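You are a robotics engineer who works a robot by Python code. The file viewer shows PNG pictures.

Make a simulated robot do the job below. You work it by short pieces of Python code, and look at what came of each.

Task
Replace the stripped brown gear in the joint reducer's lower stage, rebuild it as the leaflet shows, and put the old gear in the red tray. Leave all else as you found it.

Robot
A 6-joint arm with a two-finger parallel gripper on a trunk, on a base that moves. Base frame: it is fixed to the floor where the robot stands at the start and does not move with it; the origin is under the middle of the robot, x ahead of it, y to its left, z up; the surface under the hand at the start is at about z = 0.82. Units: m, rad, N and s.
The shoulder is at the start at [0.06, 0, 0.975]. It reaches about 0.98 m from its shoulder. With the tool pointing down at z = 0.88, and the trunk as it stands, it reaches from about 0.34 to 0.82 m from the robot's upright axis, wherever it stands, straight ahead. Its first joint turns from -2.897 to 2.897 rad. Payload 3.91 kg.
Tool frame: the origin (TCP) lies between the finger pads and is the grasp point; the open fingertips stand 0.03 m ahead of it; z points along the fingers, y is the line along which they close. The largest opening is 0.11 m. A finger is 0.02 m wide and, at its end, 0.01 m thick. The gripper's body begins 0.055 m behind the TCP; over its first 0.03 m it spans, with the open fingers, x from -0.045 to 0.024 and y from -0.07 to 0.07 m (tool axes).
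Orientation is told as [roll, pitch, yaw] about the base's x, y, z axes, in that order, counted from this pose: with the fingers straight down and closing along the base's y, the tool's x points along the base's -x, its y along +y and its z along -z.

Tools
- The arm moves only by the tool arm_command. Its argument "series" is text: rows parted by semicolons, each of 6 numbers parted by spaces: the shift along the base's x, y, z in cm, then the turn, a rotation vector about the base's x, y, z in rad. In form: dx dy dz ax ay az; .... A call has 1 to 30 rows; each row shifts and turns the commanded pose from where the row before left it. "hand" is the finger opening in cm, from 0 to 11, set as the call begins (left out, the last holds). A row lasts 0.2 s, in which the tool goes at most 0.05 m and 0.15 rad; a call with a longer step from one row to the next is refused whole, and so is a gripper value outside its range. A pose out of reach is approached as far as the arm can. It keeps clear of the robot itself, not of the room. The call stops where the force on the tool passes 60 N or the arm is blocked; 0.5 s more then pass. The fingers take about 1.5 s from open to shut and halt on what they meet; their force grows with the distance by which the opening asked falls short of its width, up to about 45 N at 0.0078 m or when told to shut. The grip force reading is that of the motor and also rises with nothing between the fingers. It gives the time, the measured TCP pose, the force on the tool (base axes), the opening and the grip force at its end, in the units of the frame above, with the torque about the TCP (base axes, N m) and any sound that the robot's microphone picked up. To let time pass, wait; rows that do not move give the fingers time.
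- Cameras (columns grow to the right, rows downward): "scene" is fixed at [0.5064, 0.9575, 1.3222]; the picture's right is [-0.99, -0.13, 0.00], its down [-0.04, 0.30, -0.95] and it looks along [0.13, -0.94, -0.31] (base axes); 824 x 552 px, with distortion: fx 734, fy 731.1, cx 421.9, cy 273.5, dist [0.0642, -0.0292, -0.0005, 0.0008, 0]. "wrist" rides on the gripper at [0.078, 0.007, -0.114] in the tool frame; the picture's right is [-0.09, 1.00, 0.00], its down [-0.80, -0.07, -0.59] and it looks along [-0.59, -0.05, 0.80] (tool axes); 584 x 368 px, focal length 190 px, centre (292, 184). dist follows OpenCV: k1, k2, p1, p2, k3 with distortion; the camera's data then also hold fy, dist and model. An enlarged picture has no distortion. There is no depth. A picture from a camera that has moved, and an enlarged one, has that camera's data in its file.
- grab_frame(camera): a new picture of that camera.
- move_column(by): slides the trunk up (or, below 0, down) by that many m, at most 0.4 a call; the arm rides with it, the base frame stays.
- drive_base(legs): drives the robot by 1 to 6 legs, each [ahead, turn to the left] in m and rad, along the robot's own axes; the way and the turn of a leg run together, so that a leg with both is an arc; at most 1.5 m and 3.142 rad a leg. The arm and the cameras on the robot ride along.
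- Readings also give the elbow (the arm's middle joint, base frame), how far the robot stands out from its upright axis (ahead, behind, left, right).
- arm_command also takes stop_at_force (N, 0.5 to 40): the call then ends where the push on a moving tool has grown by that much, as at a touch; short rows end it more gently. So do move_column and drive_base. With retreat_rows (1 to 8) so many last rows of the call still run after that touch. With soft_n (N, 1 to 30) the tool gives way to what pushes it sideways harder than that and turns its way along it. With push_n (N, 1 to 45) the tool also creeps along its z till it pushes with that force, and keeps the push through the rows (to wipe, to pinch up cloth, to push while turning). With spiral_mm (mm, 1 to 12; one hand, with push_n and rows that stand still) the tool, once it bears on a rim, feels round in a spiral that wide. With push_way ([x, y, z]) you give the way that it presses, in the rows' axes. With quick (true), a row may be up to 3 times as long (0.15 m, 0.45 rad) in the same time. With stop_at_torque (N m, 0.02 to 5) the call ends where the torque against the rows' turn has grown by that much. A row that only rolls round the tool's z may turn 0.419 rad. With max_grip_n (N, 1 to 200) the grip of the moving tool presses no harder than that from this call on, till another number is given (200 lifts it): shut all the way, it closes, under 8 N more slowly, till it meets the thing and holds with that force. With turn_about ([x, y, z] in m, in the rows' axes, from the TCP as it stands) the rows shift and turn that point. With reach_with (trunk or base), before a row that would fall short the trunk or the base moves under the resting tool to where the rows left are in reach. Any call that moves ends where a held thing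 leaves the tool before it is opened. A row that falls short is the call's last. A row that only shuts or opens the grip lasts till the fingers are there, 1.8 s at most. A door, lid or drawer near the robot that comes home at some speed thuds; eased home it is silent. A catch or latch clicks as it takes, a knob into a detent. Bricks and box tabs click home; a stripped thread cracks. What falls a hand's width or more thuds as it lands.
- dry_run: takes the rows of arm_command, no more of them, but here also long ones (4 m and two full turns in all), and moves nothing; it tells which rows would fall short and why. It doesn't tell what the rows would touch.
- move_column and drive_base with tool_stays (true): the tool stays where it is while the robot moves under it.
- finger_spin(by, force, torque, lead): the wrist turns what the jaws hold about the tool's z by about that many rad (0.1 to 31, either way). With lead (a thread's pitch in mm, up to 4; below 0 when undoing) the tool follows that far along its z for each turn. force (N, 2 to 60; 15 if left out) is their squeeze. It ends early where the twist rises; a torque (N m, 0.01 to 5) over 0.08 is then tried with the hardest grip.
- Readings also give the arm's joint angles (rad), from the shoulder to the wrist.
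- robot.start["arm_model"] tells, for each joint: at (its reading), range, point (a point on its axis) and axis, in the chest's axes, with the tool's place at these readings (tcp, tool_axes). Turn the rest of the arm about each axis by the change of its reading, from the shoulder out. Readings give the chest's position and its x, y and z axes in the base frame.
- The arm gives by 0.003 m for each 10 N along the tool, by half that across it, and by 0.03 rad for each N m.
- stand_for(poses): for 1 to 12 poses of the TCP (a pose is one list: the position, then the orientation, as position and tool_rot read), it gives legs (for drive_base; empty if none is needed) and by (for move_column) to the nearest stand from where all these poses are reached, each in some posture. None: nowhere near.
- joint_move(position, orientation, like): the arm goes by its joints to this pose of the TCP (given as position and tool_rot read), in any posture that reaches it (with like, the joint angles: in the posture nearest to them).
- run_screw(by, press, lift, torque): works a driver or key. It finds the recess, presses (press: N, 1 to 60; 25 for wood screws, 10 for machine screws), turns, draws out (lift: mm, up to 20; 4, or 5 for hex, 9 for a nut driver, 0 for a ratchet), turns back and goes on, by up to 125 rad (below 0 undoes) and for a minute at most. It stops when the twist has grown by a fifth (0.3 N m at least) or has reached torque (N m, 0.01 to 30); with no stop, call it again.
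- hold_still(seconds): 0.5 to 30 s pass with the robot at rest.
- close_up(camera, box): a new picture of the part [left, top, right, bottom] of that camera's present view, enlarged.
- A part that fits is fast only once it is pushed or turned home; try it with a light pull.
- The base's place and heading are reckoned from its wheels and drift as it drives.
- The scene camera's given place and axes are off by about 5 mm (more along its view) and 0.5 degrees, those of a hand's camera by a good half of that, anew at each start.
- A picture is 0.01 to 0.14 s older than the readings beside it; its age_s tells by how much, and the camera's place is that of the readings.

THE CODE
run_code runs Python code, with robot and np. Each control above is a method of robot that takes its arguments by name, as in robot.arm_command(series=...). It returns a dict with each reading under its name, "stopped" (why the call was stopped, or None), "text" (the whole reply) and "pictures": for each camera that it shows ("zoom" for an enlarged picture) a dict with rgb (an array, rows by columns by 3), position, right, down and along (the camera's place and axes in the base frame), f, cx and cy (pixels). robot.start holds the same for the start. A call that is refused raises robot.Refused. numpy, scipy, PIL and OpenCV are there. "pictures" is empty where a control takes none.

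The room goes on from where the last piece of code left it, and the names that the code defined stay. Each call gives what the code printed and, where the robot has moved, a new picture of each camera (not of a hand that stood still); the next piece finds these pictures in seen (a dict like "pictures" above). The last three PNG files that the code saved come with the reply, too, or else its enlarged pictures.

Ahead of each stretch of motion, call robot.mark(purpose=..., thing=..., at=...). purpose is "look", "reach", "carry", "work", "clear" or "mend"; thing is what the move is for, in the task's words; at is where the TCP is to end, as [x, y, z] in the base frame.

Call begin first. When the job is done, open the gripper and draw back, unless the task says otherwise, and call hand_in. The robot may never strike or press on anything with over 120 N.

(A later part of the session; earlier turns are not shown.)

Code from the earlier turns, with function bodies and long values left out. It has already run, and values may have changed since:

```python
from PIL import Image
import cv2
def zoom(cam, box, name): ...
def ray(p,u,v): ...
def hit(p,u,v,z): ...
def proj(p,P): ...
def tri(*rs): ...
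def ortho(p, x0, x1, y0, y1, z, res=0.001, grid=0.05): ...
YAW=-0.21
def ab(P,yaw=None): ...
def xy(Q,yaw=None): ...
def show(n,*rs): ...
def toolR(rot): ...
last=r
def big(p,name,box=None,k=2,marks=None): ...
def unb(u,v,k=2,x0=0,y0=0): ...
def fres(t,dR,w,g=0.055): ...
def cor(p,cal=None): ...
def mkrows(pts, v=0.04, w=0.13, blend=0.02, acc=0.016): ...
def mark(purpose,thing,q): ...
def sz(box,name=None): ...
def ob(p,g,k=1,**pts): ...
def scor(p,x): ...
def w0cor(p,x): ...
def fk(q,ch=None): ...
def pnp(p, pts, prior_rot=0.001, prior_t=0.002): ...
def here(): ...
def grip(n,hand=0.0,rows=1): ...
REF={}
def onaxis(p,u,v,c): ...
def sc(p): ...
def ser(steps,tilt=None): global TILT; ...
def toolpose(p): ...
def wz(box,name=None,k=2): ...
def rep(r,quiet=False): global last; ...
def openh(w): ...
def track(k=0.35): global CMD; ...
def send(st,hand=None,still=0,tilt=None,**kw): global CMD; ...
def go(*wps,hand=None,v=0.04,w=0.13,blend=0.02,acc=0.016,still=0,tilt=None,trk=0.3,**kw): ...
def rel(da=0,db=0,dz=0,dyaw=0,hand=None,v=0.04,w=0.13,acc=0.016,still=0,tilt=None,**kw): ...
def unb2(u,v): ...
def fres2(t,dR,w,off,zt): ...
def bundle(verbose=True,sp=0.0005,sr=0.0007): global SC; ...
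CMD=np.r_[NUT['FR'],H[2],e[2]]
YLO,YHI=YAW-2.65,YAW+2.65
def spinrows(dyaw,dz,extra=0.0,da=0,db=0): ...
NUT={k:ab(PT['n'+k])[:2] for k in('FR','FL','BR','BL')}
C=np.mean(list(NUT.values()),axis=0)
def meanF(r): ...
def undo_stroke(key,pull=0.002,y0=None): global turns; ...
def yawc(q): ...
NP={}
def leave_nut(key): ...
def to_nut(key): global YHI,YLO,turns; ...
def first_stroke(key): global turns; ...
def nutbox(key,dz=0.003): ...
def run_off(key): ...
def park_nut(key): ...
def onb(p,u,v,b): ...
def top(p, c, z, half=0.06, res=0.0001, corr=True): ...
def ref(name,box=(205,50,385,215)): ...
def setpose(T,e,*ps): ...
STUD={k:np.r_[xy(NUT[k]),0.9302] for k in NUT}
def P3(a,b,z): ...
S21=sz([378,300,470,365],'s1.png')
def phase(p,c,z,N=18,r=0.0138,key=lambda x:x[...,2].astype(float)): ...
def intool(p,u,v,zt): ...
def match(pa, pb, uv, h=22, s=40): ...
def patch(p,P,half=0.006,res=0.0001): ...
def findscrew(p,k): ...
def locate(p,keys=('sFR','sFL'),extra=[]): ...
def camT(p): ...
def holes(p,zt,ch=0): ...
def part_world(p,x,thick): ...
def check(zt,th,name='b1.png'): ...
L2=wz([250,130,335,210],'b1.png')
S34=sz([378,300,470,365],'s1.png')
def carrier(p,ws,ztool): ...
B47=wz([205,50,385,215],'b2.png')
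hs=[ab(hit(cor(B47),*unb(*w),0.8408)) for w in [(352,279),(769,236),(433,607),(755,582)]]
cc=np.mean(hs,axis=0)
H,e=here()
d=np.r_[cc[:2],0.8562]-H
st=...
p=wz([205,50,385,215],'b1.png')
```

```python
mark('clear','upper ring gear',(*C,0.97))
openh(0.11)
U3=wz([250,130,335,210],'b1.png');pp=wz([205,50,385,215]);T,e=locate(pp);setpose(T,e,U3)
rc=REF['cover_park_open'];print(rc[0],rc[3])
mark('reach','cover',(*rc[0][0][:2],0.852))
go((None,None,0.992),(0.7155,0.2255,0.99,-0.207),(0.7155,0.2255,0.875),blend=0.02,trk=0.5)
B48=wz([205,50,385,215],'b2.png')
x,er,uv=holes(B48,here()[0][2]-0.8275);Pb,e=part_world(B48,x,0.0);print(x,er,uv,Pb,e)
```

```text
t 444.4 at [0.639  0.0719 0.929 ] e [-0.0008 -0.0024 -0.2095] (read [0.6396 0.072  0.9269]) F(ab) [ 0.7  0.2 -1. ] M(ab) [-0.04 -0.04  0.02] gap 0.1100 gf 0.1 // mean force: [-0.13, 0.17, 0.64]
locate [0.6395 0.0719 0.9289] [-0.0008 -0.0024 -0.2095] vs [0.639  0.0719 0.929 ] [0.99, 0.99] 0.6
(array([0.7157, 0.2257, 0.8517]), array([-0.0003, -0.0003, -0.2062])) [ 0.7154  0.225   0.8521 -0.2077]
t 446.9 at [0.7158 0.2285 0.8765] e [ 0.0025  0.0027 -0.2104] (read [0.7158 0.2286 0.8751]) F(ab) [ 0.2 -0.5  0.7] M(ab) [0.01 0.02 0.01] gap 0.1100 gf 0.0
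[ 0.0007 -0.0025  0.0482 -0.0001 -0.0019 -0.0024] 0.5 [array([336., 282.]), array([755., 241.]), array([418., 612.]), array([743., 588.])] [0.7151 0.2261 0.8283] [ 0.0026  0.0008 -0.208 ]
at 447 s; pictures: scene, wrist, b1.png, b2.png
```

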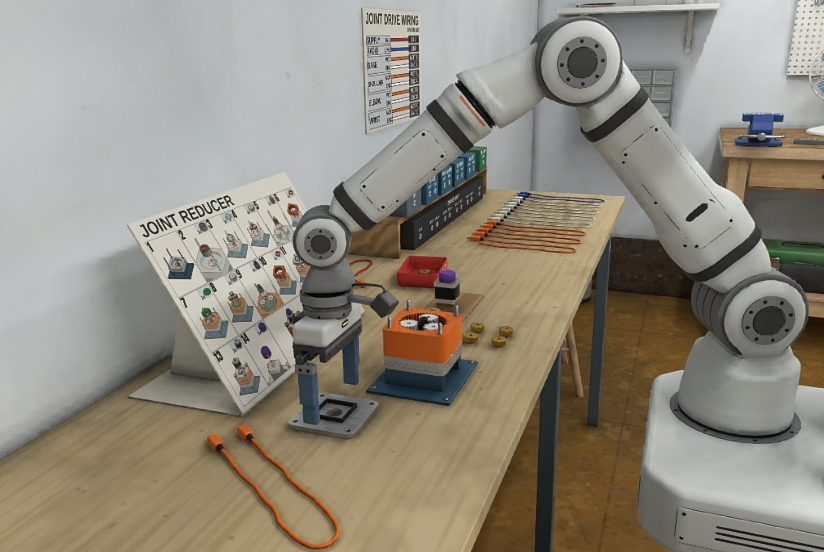

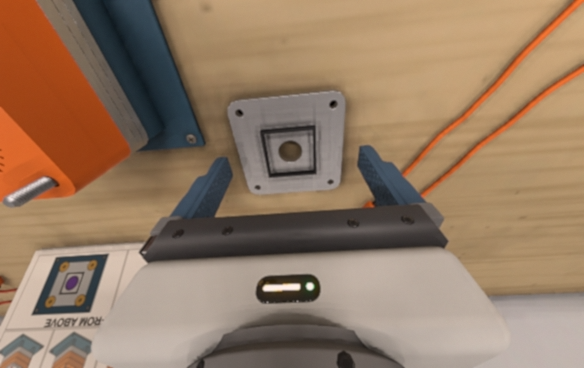

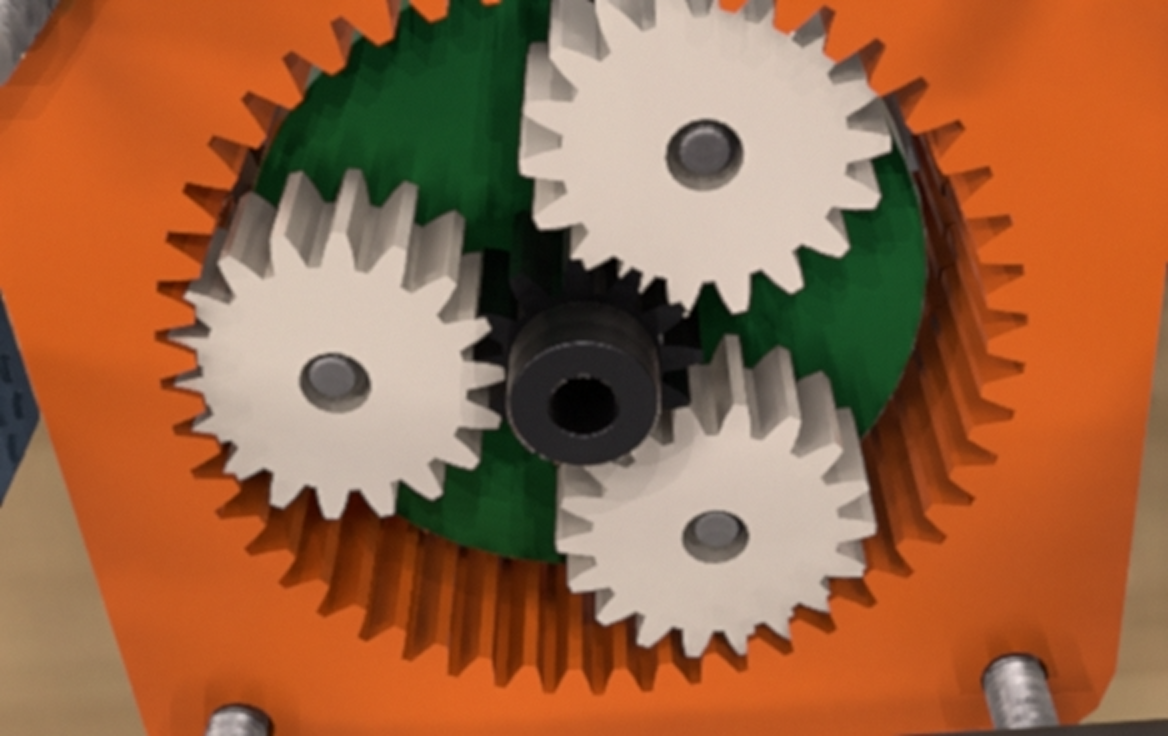

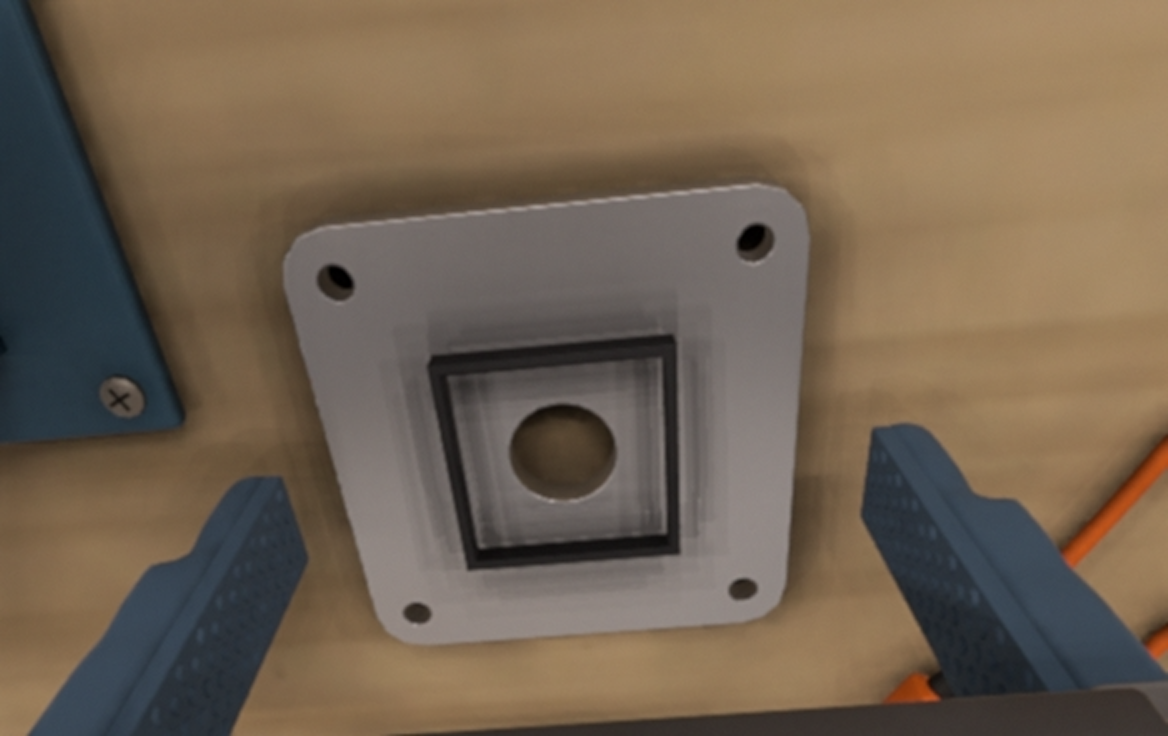

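```python
print('sun',(ab(hit(cor(U3),*unb(583,405),0.9197))[:2]-C)*1000)
H,e=here()
d=np.r_[Pb[:2],Pb[2]+0.0243]-H;print(d)
rel(da=d[0],db=d[1]*0.8,dz=d[2],dyaw=0.002,v=0.008)
grip(25)
ref('cover_held');print(holes(REF['cover_held'][2],0.0245))
assert last['finger_gap']>0.095
mark('carry','cover',(*C,0.946))
go((None,None,0.99),(*C,0.99,YAW),(*C,0.9675),blend=0.02,v=0.035,acc=0.012,trk=0.5)
Pb,e=check(0.0245,0.0078)
```

```text
sun [-0.3591 -0.576 ]
[-0.0008 -0.0024 -0.0239]
t 447.8 at [0.7148 0.2237 0.8515] e [ 0.0026  0.0014 -0.2101] (read [0.7151 0.2236 0.8497]) F(ab) [-0.1  0.7 -0.4] M(ab) [-0.03  0.01  0.02] gap 0.1100 gf 0.0
t 448.9 at [0.7151 0.2242 0.8518] e [ 0.004   0.0029 -0.2016] (read [0.7154 0.2237 0.8501]) F(ab) [-0.7 -1.4  1.4] M(ab) [-0.23 -0.2  -0.08] gap 0.0975 gf 21.6 // mean force: [-0.36, -0.31, 0.72]
(array([-0.0001, -0.0002,  0.024 ,  0.0011, -0.0021,  0.0015]), np.float64(0.5), [array([319., 327.]), array([797., 283.]), array([412., 681.]), array([772., 656.])])
t 451.7 at [0.6392 0.0698 0.9669] e [ 0.0023  0.0026 -0.201 ] (read [0.6386 0.0692 0.9646]) F(ab) [ 1.3 -0.1 -1.7] M(ab) [ 0.01 -0.01  0.  ] gap 0.0975 gf 22.3
locate [0.6391 0.0701 0.9667] [ 0.0024  0.0026 -0.2012] vs [0.6392 0.0698 0.9669] [0.99, 0.99] 0.6
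in hand [-0.0001 -0.0002  0.0236  0.0008  0.0013 -0.0002] 0.7 | bottom centre off [-0.2491 -1.8288] z 0.9353 e [0.0016 0.0039 0.0091]
at 452 s; pictures: scene, wrist, b1.png
```

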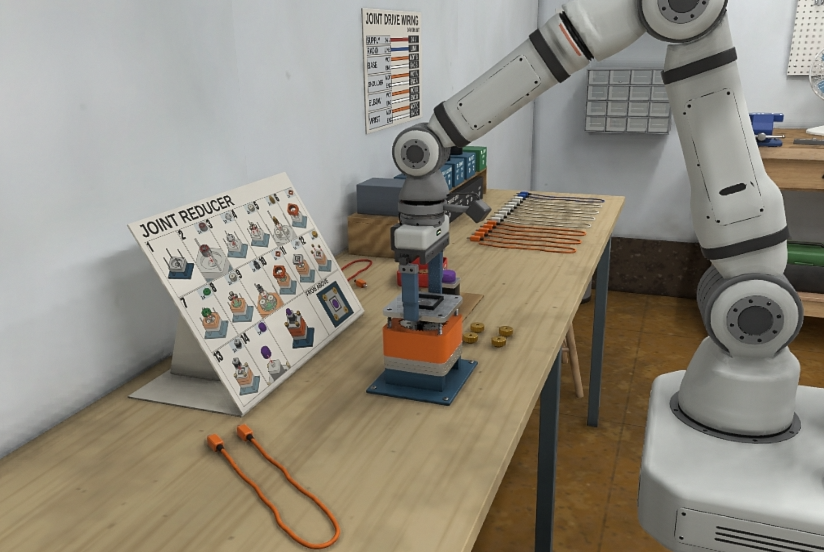

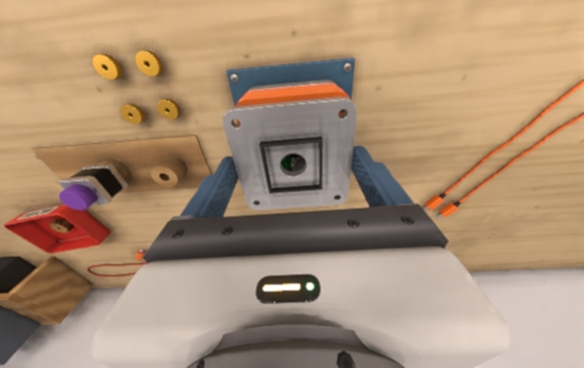

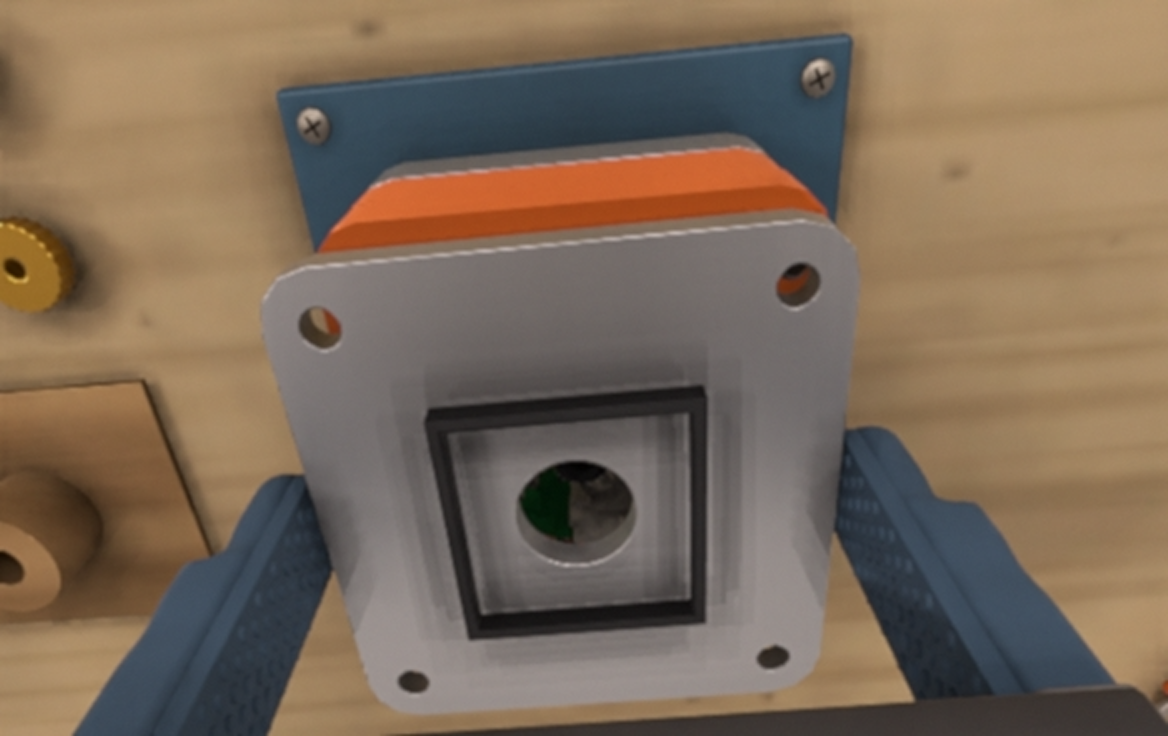

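```python
send(np.array([[0.0002,0.0014,-0.0015,-0.006]]))
Pb,e=check(0.0245,0.0078)
d=C-Pb[:2]
if np.abs(d).max()<0.0016:
    st=np.array([[d[0]*0.5,d[1]*0.5,-0.001,-0.5*(e[2]-YAW)]]+[[0,0,-0.002,0]]*8+[[0,0,-0.0015,0]]*5)
    send(st,stop_at_force=6)
    p=wz([205,50,385,215],'b1.png');locate(p)
    S39=sz([378,285,470,350],'s1.png')
```

```text
t 452.2 at [0.6396 0.0713 0.9656] e [ 0.0019  0.0052 -0.2103] (read [0.6396 0.0702 0.9643]) F(ab) [ 0.5  0.3 -1.4] M(ab) [ 0.01 -0.04  0.02] gap 0.0975 gf 21.7
locate [0.64   0.0715 0.9656] [ 0.0019  0.0052 -0.2104] vs [0.6396 0.0713 0.9656] [1.0, 1.0] 0.6
in hand [-0.0001 -0.0002  0.0238  0.0006 -0.001   0.0013] 0.2 | bottom centre off [ 0.526  -0.3791] z 0.934 e [ 0.0013  0.0042 -0.0016]
t 455.4 at [0.6389 0.0722 0.9461] e [ 0.0027  0.0028 -0.2106] (read [0.639  0.0714 0.9458]) F(ab) [-0.3  0.  -1.7] M(ab) [-0.02 -0.02  0.04] gap 0.0975 gf 21.9 STOP: stopped in row 14: the force on the tool changed by as much as was asked; the commanded pose now lies on the r
locate [0.6392 0.0721 0.946 ] [ 0.0027  0.0028 -0.2106] vs [0.6389 0.0722 0.9461] [0.99, 0.99] 0.4
at 455 s; pictures: scene, wrist, b1.png, s1.png
```

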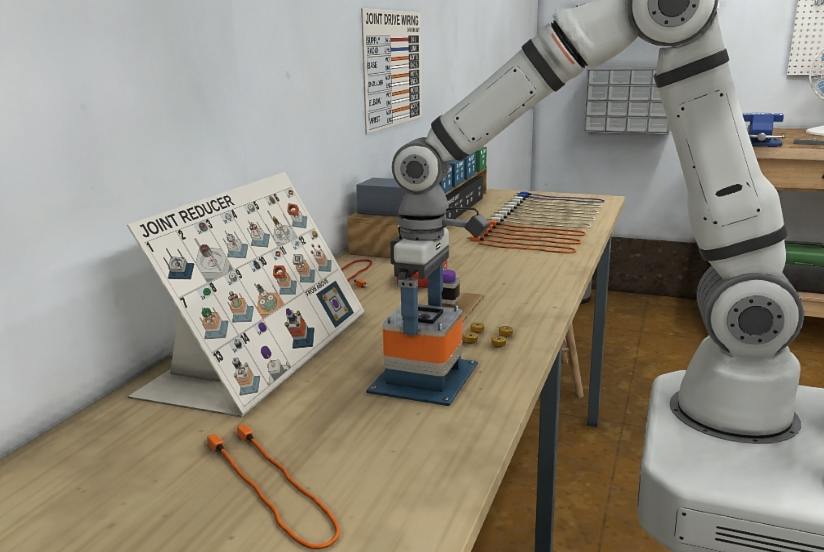

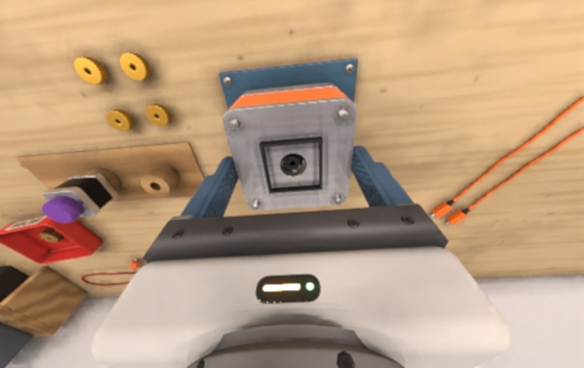

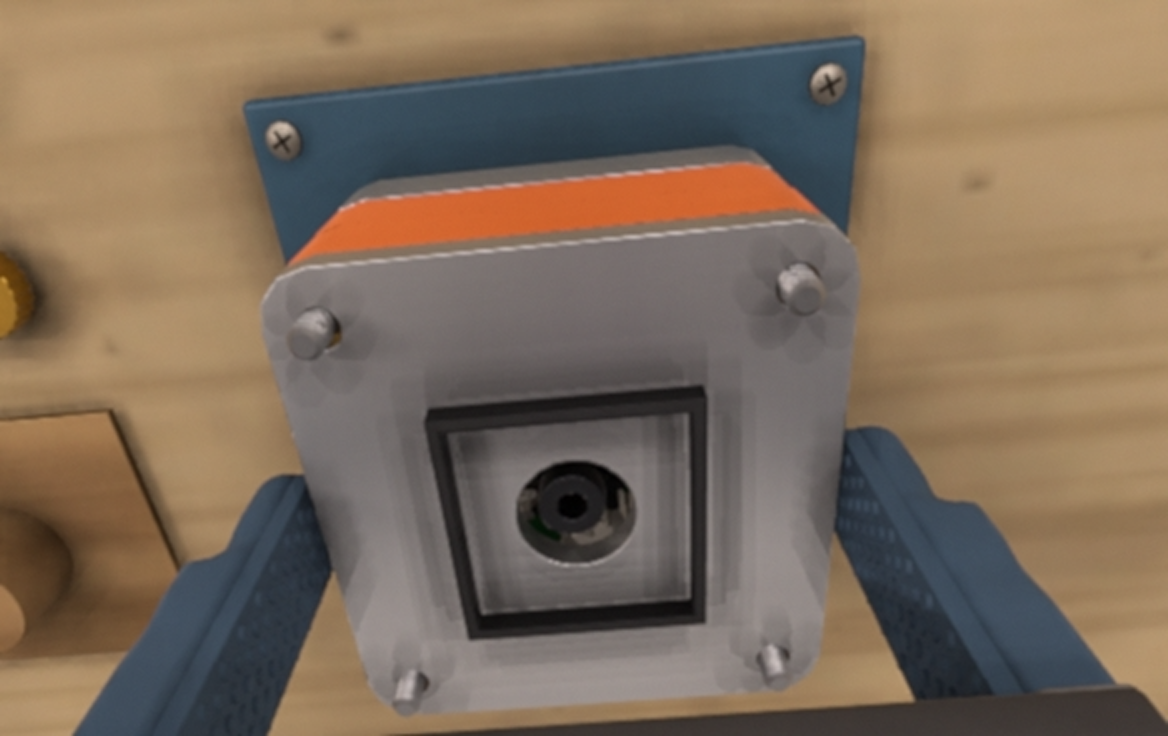

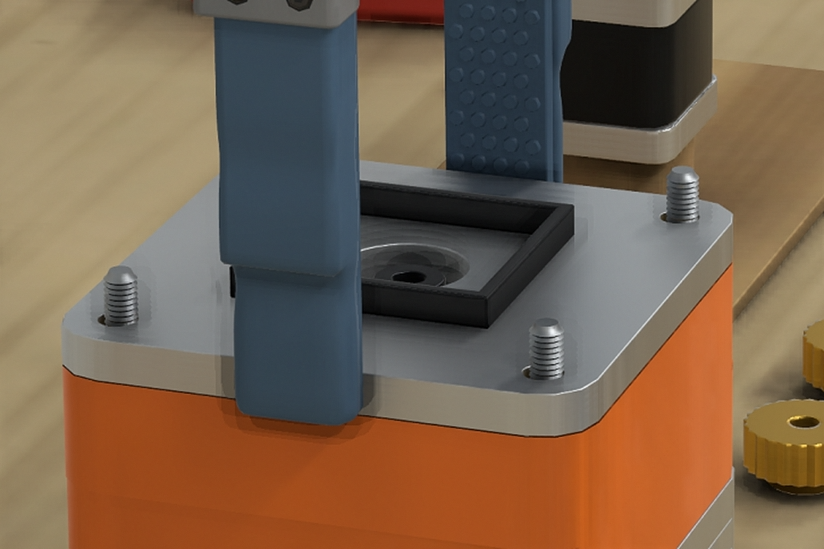

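```python
send(np.array([[-0.0004,-0.0005,0,0]]))
mark('clear','cover',(*C,0.97))
openh(0.11)
CV=wz([205,50,385,215],'b1.png');locate(CV)
S39=sz([378,285,470,350],'s1.png')
for k,w in dict(a=(429,411),b=(705,389),c=(470,638),d=(705,622)).items(): pass
print({k:NP[k][0] for k in NP})
```

```text
t 455.8 at [0.6389 0.0718 0.9456] e [ 0.0029  0.0029 -0.2107] (read [0.6389 0.0713 0.9458]) F(ab) [0.3 0.9 0.8] M(ab) [-0.11  0.08  0.01] gap 0.0975 gf 21.7
t 456.7 at [0.6388 0.0704 0.9463] e [ 0.0037  0.0032 -0.2114] (read [0.6388 0.0703 0.9451]) F(ab) [-0.8  0.2 -0.1] M(ab) [-0.    0.01  0.04] gap 0.1098 gf 0.0 // mean force: [-0.23, 0.49, 0.06]
locate [0.6391 0.0707 0.9459] [ 0.0037  0.0032 -0.2115] vs [0.6388 0.0704 0.9463] [1.0, 0.99] 0.5
{'FR': (array([ 0.5603, -0.0848,  0.8548]), array([ 0.0014,  0.0086, -0.2109])), 'FL': (array([ 0.5608, -0.1352,  0.8574]), array([ 0.0032,  0.008 , -0.2076])), 'BR': (array([ 0.6103, -0.0859,  0.8562]), array([-0.0008,  0.0075, -0.2121])), 'BL': (array([ 0.6108, -0.1353,  0.856 ]), array([ 0.0009,  0.0055, -0.207 ]))}
at 457 s; pictures: scene, wrist, b1.png, s1.png
```

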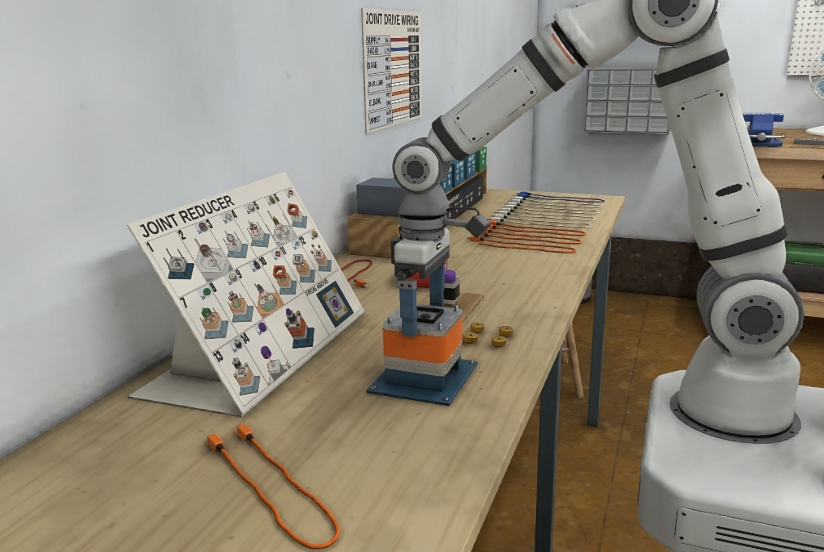

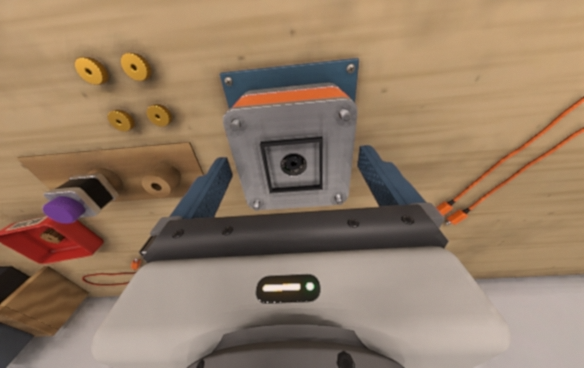

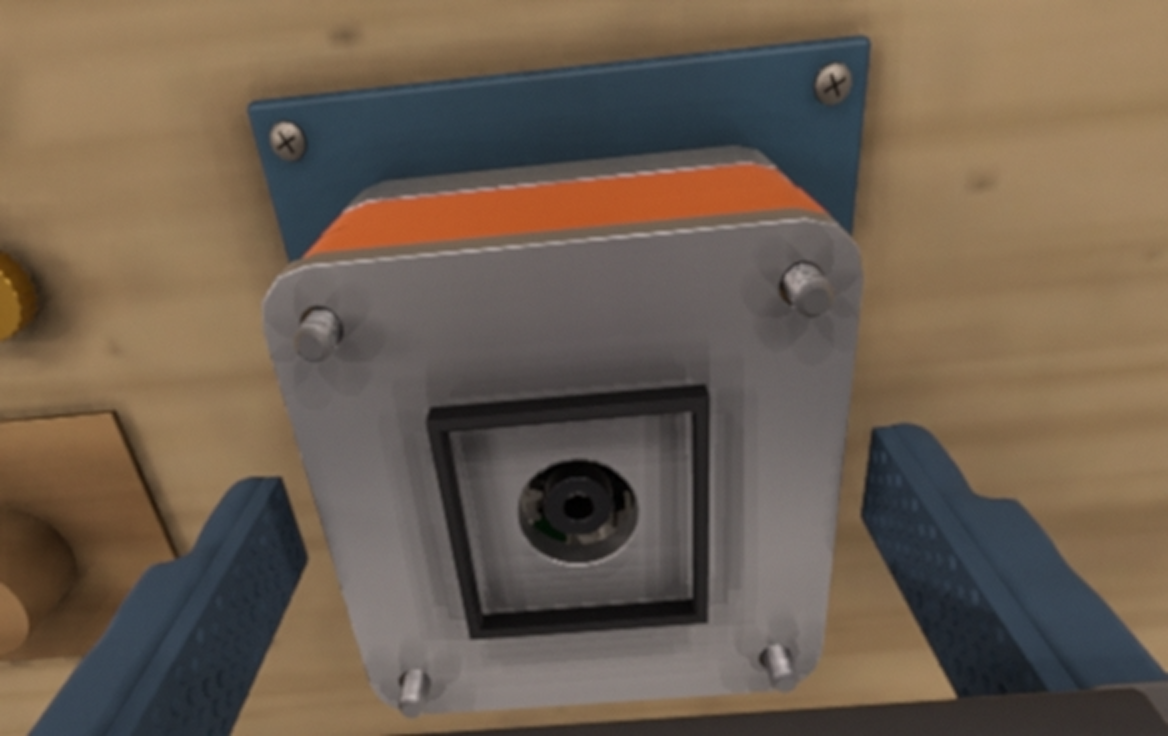

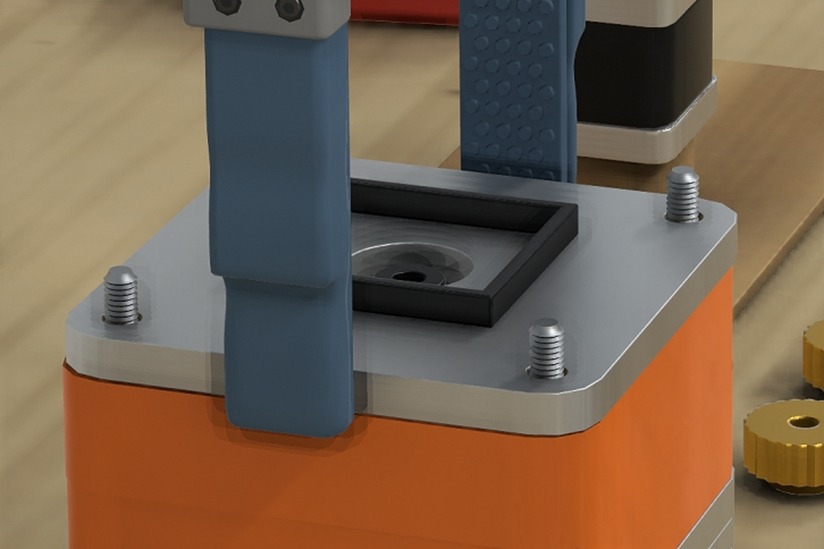

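```python
def nutcentre(p,z,guess):
    # centre of the nut's top face from the far half of its knurled outline and its bore, in a top view at height z
    im,f_,g_=top(p,guess,z,half=0.016,res=0.0001)
    g=cv2.GaussianBlur(im[...,0].astype(np.float32),(0,0),1.5);n=g.shape[0]
    best=None;th=np.linspace(0,2*np.pi,48,endpoint=False)
    def score(u,v):
        s=lambda r:cv2.remap(g,(u+r*np.cos(th)).astype(np.float32)[None],(v+r*np.sin(th)).astype(np.float32)[None],cv2.INTER_LINEAR)[0]
        return max(np.mean(np.clip(s(r+4)-s(r-3),-10,25)) for r in (26,28,30))
    c=(n-1)/2;G=np.arange(-30,31,1.0)
    M=np.array([[score(c+du,c+dv) for du in G] for dv in G]);j,i=np.unravel_index(M.argmax(),M.shape)
    u,v=c+G[i],c+G[j];cv2.circle(im,(int(round(u)),int(round(v))),30,(0,255,0),1);cv2.circle(im,(int(round(u)),int(round(v))),124,(0,255,0),1)
    return f_(u,v),im
NPOS={};ims=[]
for k in NP:
    c,im=nutcentre(NP[k][1],0.8328,NP[k][0][0][:2]);NPOS[k]=c;ims.append(im);print(k,c,NP[k][0][0])
Image.fromarray(np.hstack(ims)).save('o1.png')
```

```text
FR [ 0.5611 -0.0847] [ 0.5603 -0.0848  0.8548]
FL [ 0.5611 -0.134 ] [ 0.5608 -0.1352  0.8574]
BR [ 0.6107 -0.0861] [ 0.6103 -0.0859  0.8562]
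BL [ 0.6124 -0.1353] [ 0.6108 -0.1353  0.856 ]
at 457 s; pictures: o1.png
```

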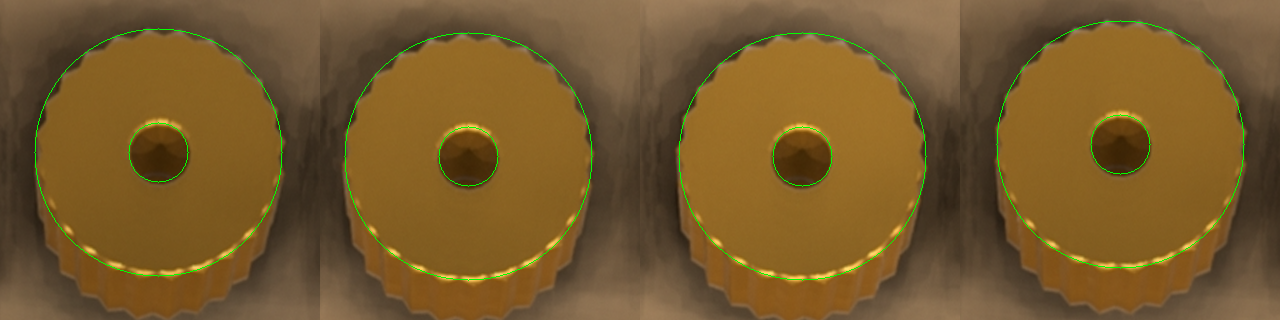

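```python
NBOX=[245,120,345,185]
def fetch_nut(key):
    global YLO,YHI,NIN
    q=NPOS[key];p=CMD.copy()
    mark('reach','thumb nut',(*q,0.8553))
    dy=YAW-p[3]
    go((p[0],p[1],0.992,p[3]+np.clip(dy*0.1,-0.2,0.2)),(*q,0.975,YAW-0.2*dy),(*q,0.872,YAW),hand=0.038,blend=0.03,w=0.148,v=0.045,trk=0.5)
    pic=wz(NBOX);c,im=nutcentre(pic,0.8328,q);H,e=here()
    d=np.r_[c,0.8553]-H;print('nut at',c,'corr',d);assert np.abs(d[:2]).max()<0.004
    rel(da=d[0]*0.8,db=d[1]*0.8,dz=d[2],v=0.008)
    grip(25);assert 0.022<last['finger_gap']<0.026
    pic=wz(NBOX);H,e=here();c,im2=nutcentre(pic,0.8328,H[:2]);T,R=toolpose(pic)
    NIN=R.T@(xy(np.r_[c,0.8328])-T);print('in hand',NIN)
    s=NUT[key];YLO,YHI=yawc(s)-2.82,yawc(s)+2.82
    o=ab(toolR([0,0,YHI])@NIN)
    mark('carry','thumb nut',(*s,0.9616))
    go((q[0],q[1],0.925,YAW+0.05),((q[0]+s[0])/2,(q[1]+s[1])/2,0.998,(YAW+YHI)/2),(*(s-o[:2]),0.99,YHI-0.15),(*(s-o[:2]),0.931+0.003+NIN[2]+0.0128,YHI),blend=0.03,w=0.148,v=0.045,trk=0.6)
    return np.hstack([im,im2])
im=fetch_nut('FR')
Image.fromarray(im).save('o1.png')
B49=wz([130,10,360,200],'b1.png')
S40=sz(nutbox('FR'),'s1.png')
```

```text
t 459.0 at [ 0.5618 -0.0854  0.8707] e [ 0.0027  0.0035 -0.2093] (read [ 0.5606 -0.0855  0.8699]) F(ab) [-0.8 -0.2  0.2] M(ab) [-0.01  0.04  0.04] gap 0.0601 gf 0.0
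nut at [ 0.5611 -0.0851] corr [-0.0007  0.0005 -0.0155]
t 460.8 at [ 0.5611 -0.0857  0.8556] e [ 0.004   0.0072 -0.2081] (read [ 0.5613 -0.0863  0.8529]) F(ab) [-0.  -0.4 -0.1] M(ab) [ 0.03  0.03 -0.02] gap 0.0379 gf 0.0
t 461.9 at [ 0.5612 -0.0857  0.8556] e [ 0.004   0.0074 -0.209 ] (read [ 0.5615 -0.0862  0.8528]) F(ab) [-0.7  0.6 -0.1] M(ab) [0.01 0.01 0.01] gap 0.0234 gf 21.8 // mean force: [-0.22, -0.18, 0.01]
in hand [0.0001 0.     0.0228]
t 466.8 at [0.5998 0.0323 0.9699] e [0.0005 0.0039 2.6276] (read [0.6003 0.0316 0.9687]) F(ab) [0.3 0.3 0.8] M(ab) [-0.    0.01 -0.02] gap 0.0234 gf 21.6
at 467 s; pictures: scene, wrist, o1.png, b1.png, s1.png
```

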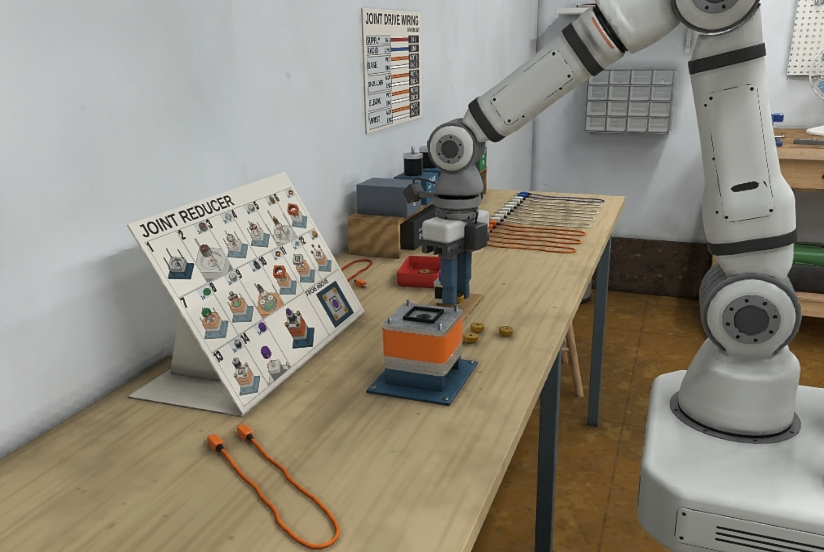

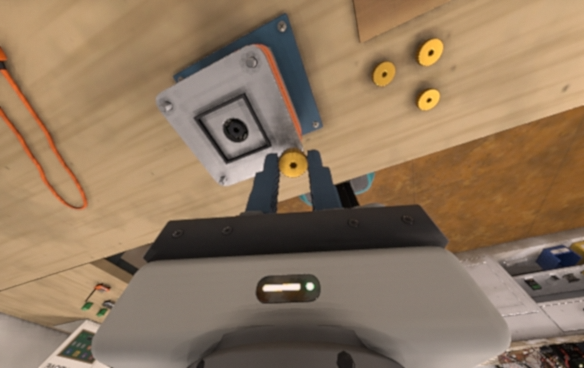

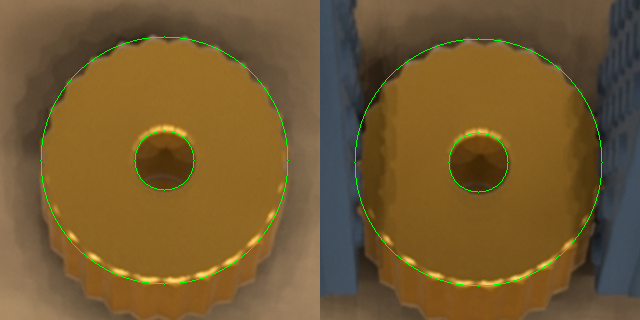

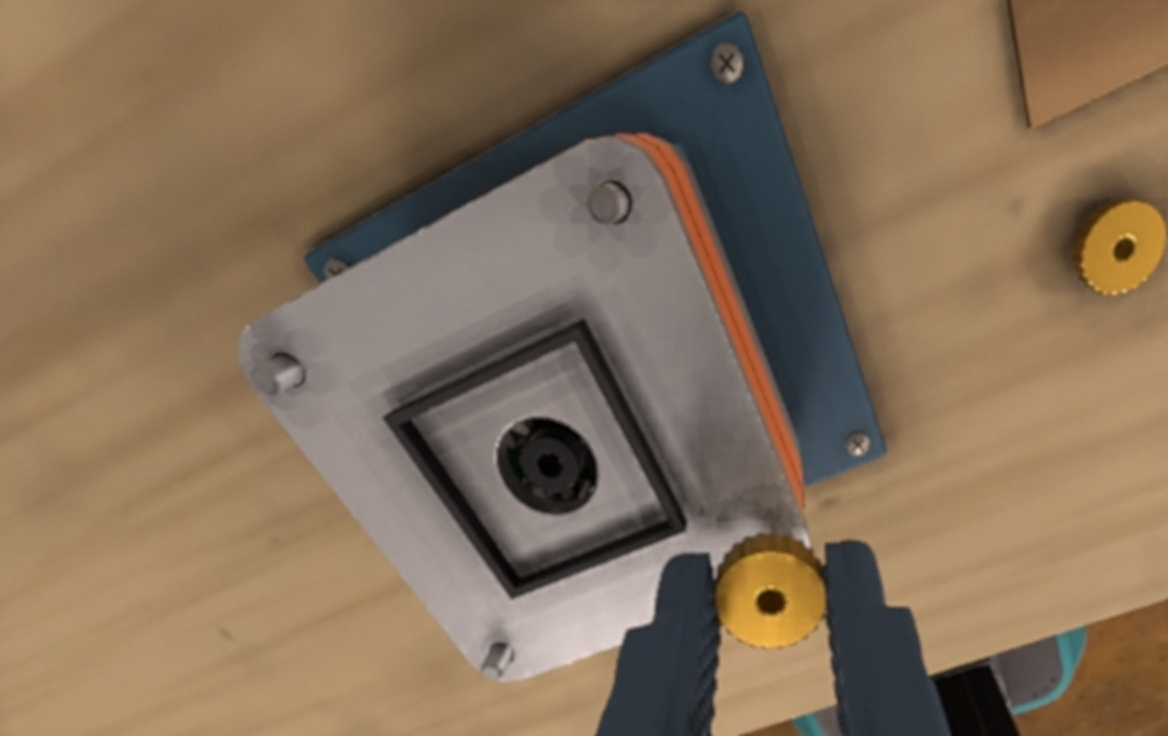

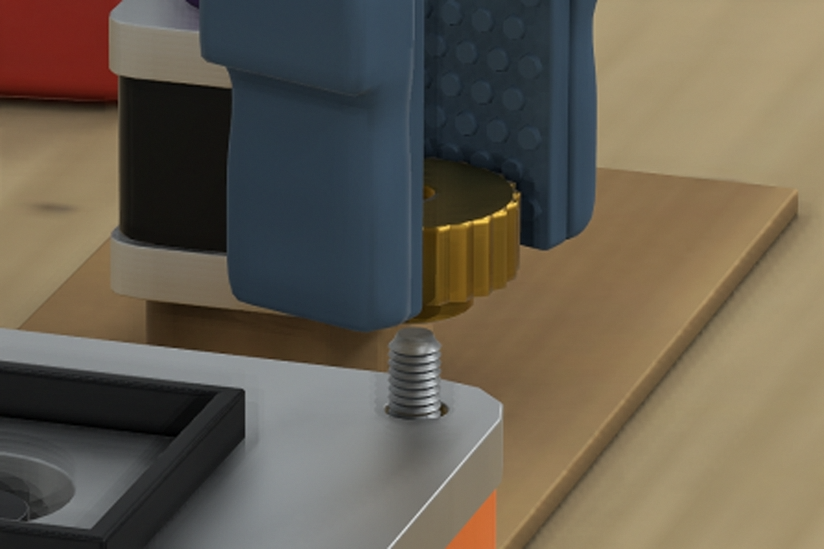

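```python
def nut_offset(key,p,keys,extra=[]):
    T,e=locate(p,keys,extra)
    W=ab(xy(T)+toolR(e)@(NIN+[0,0,0.0128]));d=NUT[key]-W[:2];print('nut bottom',W,'to go',d*1000);return d
d=nut_offset('FR',B49,('sFR','sBR'),[(STUD['BR'],unb(605,203)),(STUD['BL'],unb(264,377))])
st=np.array([[d[0]*0.7,d[1]*0.7,-0.001,0]]+[[0,0,-0.0012,0]]*9)
send(st,stop_at_force=4)
print('nut top z',here()[0][2]-NIN[2])
S40=sz(nutbox('FR'),'s1.png')
```

```text
locate [0.6    0.0326 0.9702] [0.0007 0.0041 2.628 ] vs [0.5998 0.0323 0.9699] [0.89, 0.88] 1.4
nut bottom [0.6002 0.0325 0.9346] to go [-0.083   0.3114]
t 468.7 at [0.5997 0.0325 0.9639] e [0.     0.0015 2.6261] (read [0.5984 0.0325 0.9625]) F(ab) [-1.3  0.4 -0.5] M(ab) [0.03 0.01 0.01] gap 0.0234 gf 22.1 STOP: stopped in row 7: the force on the tool changed by as much as was asked; the commanded pose now lies on the ro
nut top z 0.941116393059303
at 469 s; pictures: scene, wrist, s1.png
```

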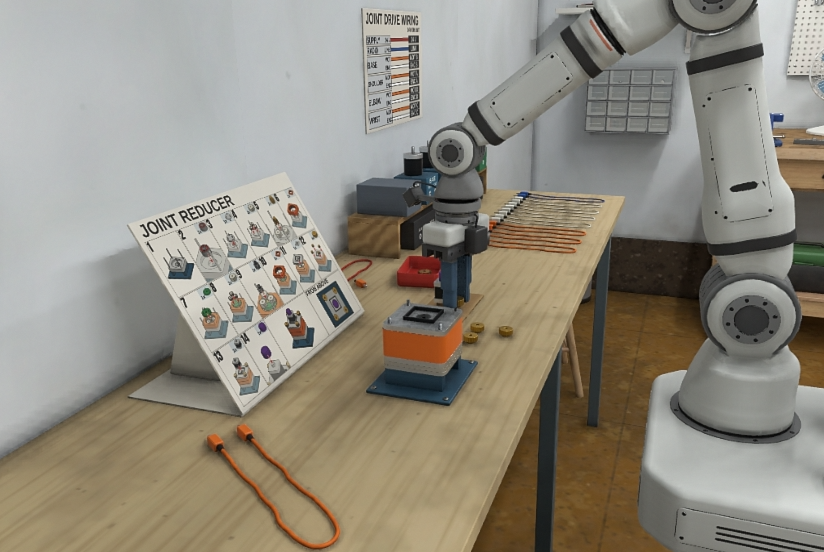

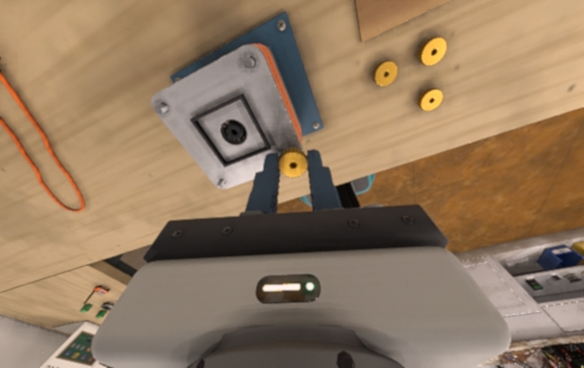

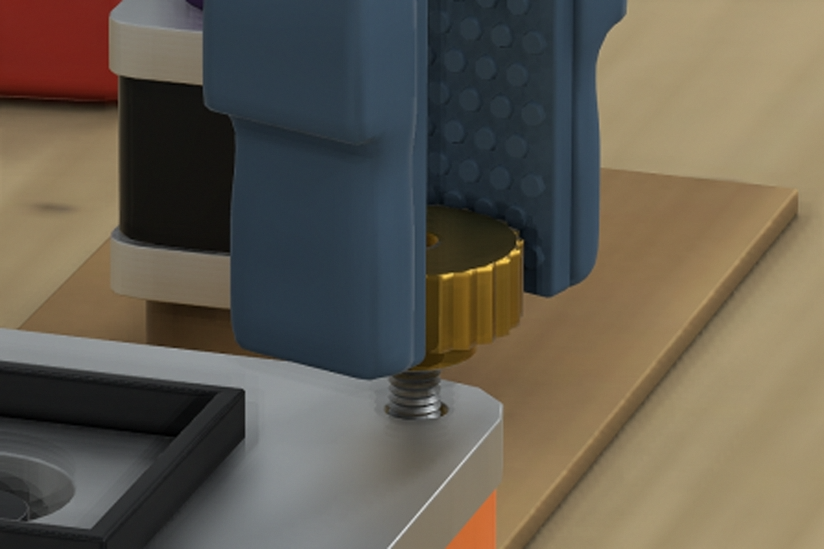

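```python
def nut_h(key):
    # height of the nut's top from the wrist view, taking it to be on the stud's axis
    pic=wz(NBOX);return pic
mark('work','thumb nut',(*NUT['FR'],0.959))
d=YLO-CMD[3]
r=send(spinrows(d,d/2/np.pi*0.001,-0.0015),still=2,stop_at_torque=0.2)
print('nut top z',here()[0][2]-NIN[2],meanF(r))
S41=sz(nutbox('FR'),'s1.png')
B50=wz(NBOX,'b1.png')
```

```text
t 472.3 at [0.5992 0.0326 0.9613] e [-0.0002 -0.0013 -3.0037] (read [0.5983 0.0327 0.9598]) F(ab) [-2.9 -1.  -1.2] M(ab) [-0.    0.01  0.01] gap 0.0233 gf 27.2 // mean force: [-2.43, -0.55, -1.84]
nut top z 0.9385187239795902 [-2.43 -0.55 -1.84]
at 472 s; pictures: scene, wrist, s1.png, b1.png
```

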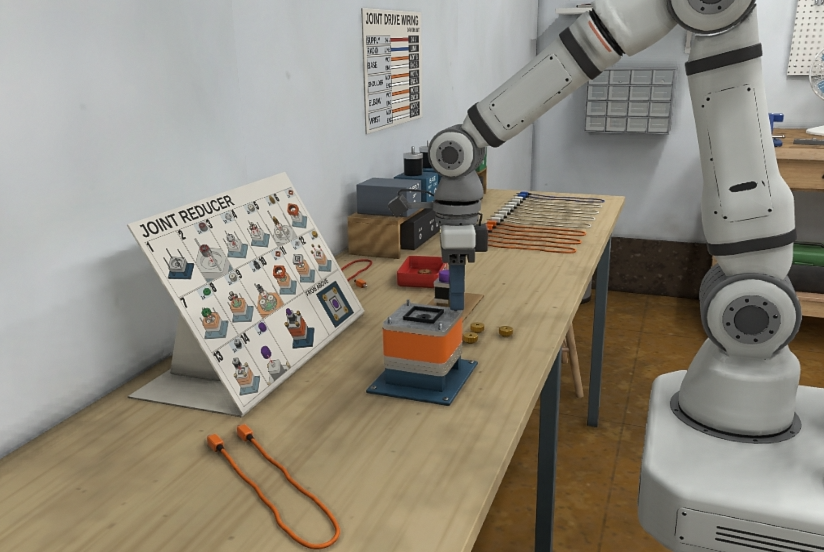

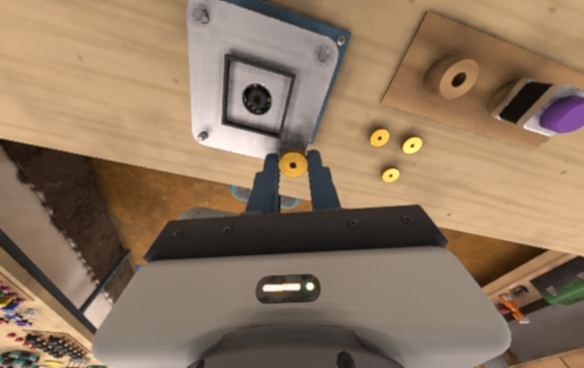

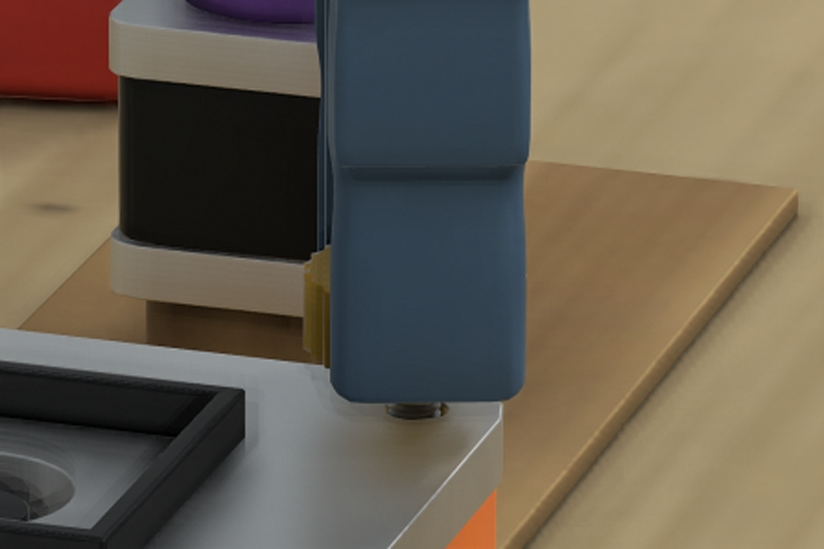

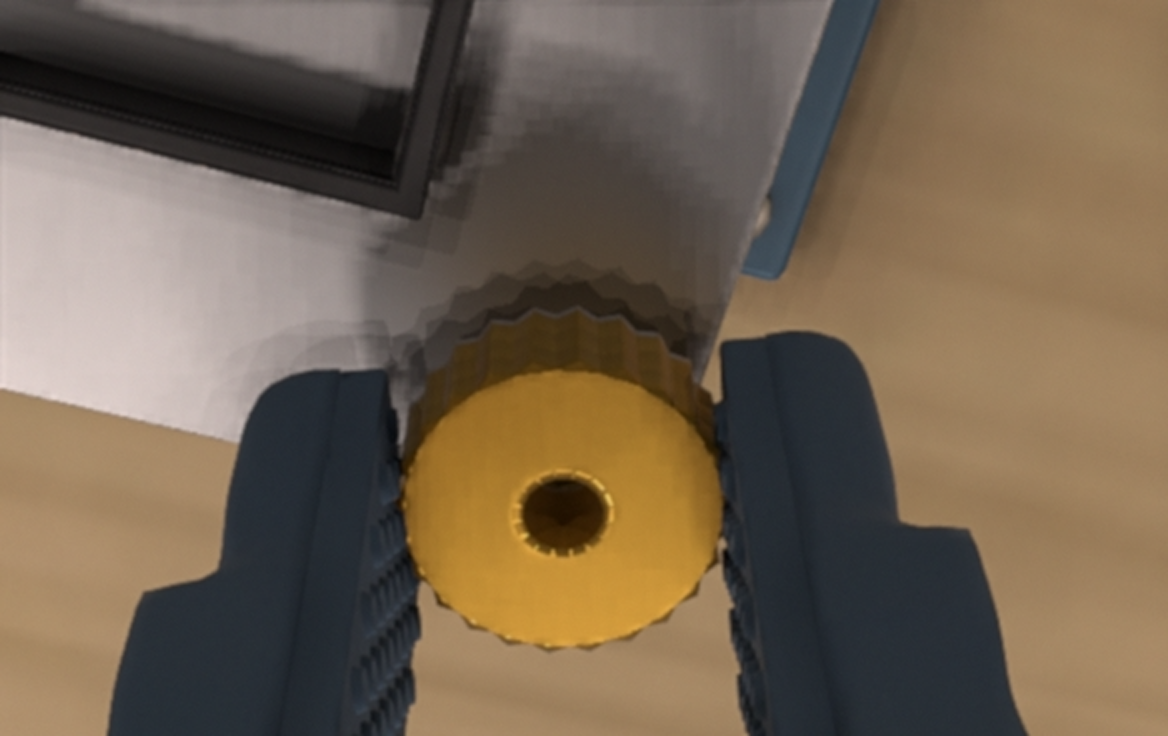

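```python
def wind_back(key,zg=0.9600):
    st=spinrows(YHI-CMD[3],zg-CMD[2]);st[:3,:2]+=(NUT[key]-CMD[:2])/3
    send(np.vstack([np.zeros((1,4)),st]),hand=0.032)
def do_stroke(key,lim=0.12):
    wind_back(key)
    grip(22)
    d=YLO-CMD[3]
    r=send(spinrows(d,d/2/np.pi*0.001),stop_at_torque=lim)
    return r
H,e=here();CMD[2]=H[2]+0.0003
for i in range(3):
    r=do_stroke('FR')
    if r['stopped']: break
if not r['stopped']: wind_back('FR')
S42=sz(nutbox('FR'),'s1.png')
```

```text
t 476.4 at [0.6006 0.0329 0.9595] e [0.0014 0.0036 2.6392] (read [0.6017 0.0323 0.9592]) F(ab) [-0.5 -0.   0.2] M(ab) [-0.01 -0.01  0.  ] gap 0.0325 gf 0.0
t 477.7 at [0.6005 0.0325 0.9597] e [0.002  0.0022 2.6352] (read [0.6018 0.0324 0.9591]) F(ab) [-0.3  1.  -0.2] M(ab) [ 0.   -0.02  0.01] gap 0.0241 gf 20.0 // mean force: [-0.37, 0.07, 0.12]
t 481.7 at [0.6004 0.0331 0.9583] e [-0.0009  0.0035 -3.0036] (read [0.6008 0.0321 0.9572]) F(ab) [-1.1  0.4 -4.1] M(ab) [-0.02 -0.   -0.03] gap 0.0241 gf 20.0
t 486.3 at [0.6    0.0328 0.9601] e [ 0.0009 -0.0024  2.6308] (read [0.5993 0.0324 0.9596]) F(ab) [ 0.6 -0.2  0.3] M(ab) [ 0.01  0.   -0.02] gap 0.0318 gf 0.1
t 487.6 at [0.6005 0.033  0.9599] e [ 0.0019 -0.0026  2.6318] (read [0.5994 0.0326 0.9594]) F(ab) [-0.8  0.  -0.1] M(ab) [-0.   -0.03  0.  ] gap 0.0235 gf 19.8 // mean force: [-0.29, 0.12, -0.27]
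t 491.0 at [0.6003 0.033  0.9592] e [-0.0027 -0.0007 -3.0062] (read [0.6005 0.0325 0.9584]) F(ab) [-1.2  0.6 -0.2] M(ab) [ 0.02 -0.03  0.02] gap 0.0235 gf 19.4
t 495.3 at [0.6009 0.0322 0.9608] e [0.0026 0.0003 2.6335] (read [0.6007 0.0313 0.9595]) F(ab) [-0.5 -0.7 -0.2] M(ab) [-0.04  0.01 -0.04] gap 0.0315 gf 0.1
t 496.3 at [0.6009 0.0323 0.9602] e [ 0.0027 -0.0003  2.6333] (read [0.6008 0.0313 0.9593]) F(ab) [-0.  -0.4  0.3] M(ab) [0.06 0.02 0.  ] gap 0.0238 gf 20.4 // mean force: [-0.3, 0.04, 0.29]
t 499.7 at [0.6006 0.0331 0.9592] e [-0.0028  0.0007 -3.0071] (read [0.601  0.0314 0.9586]) F(ab) [-0.4 -0.6  3.4] M(ab) [-0.01  0.05  0.02] gap 0.0237 gf 19.7
t 503.6 at [0.6004 0.0324 0.9599] e [0.0047 0.003  2.6363] (read [0.6003 0.031  0.96  ]) F(ab) [ 0.1 -0.6  0.6] M(ab) [ 0.02 -0.01 -0.01] gap 0.0323 gf 0.1
at 504 s; pictures: scene, wrist, s1.png
```

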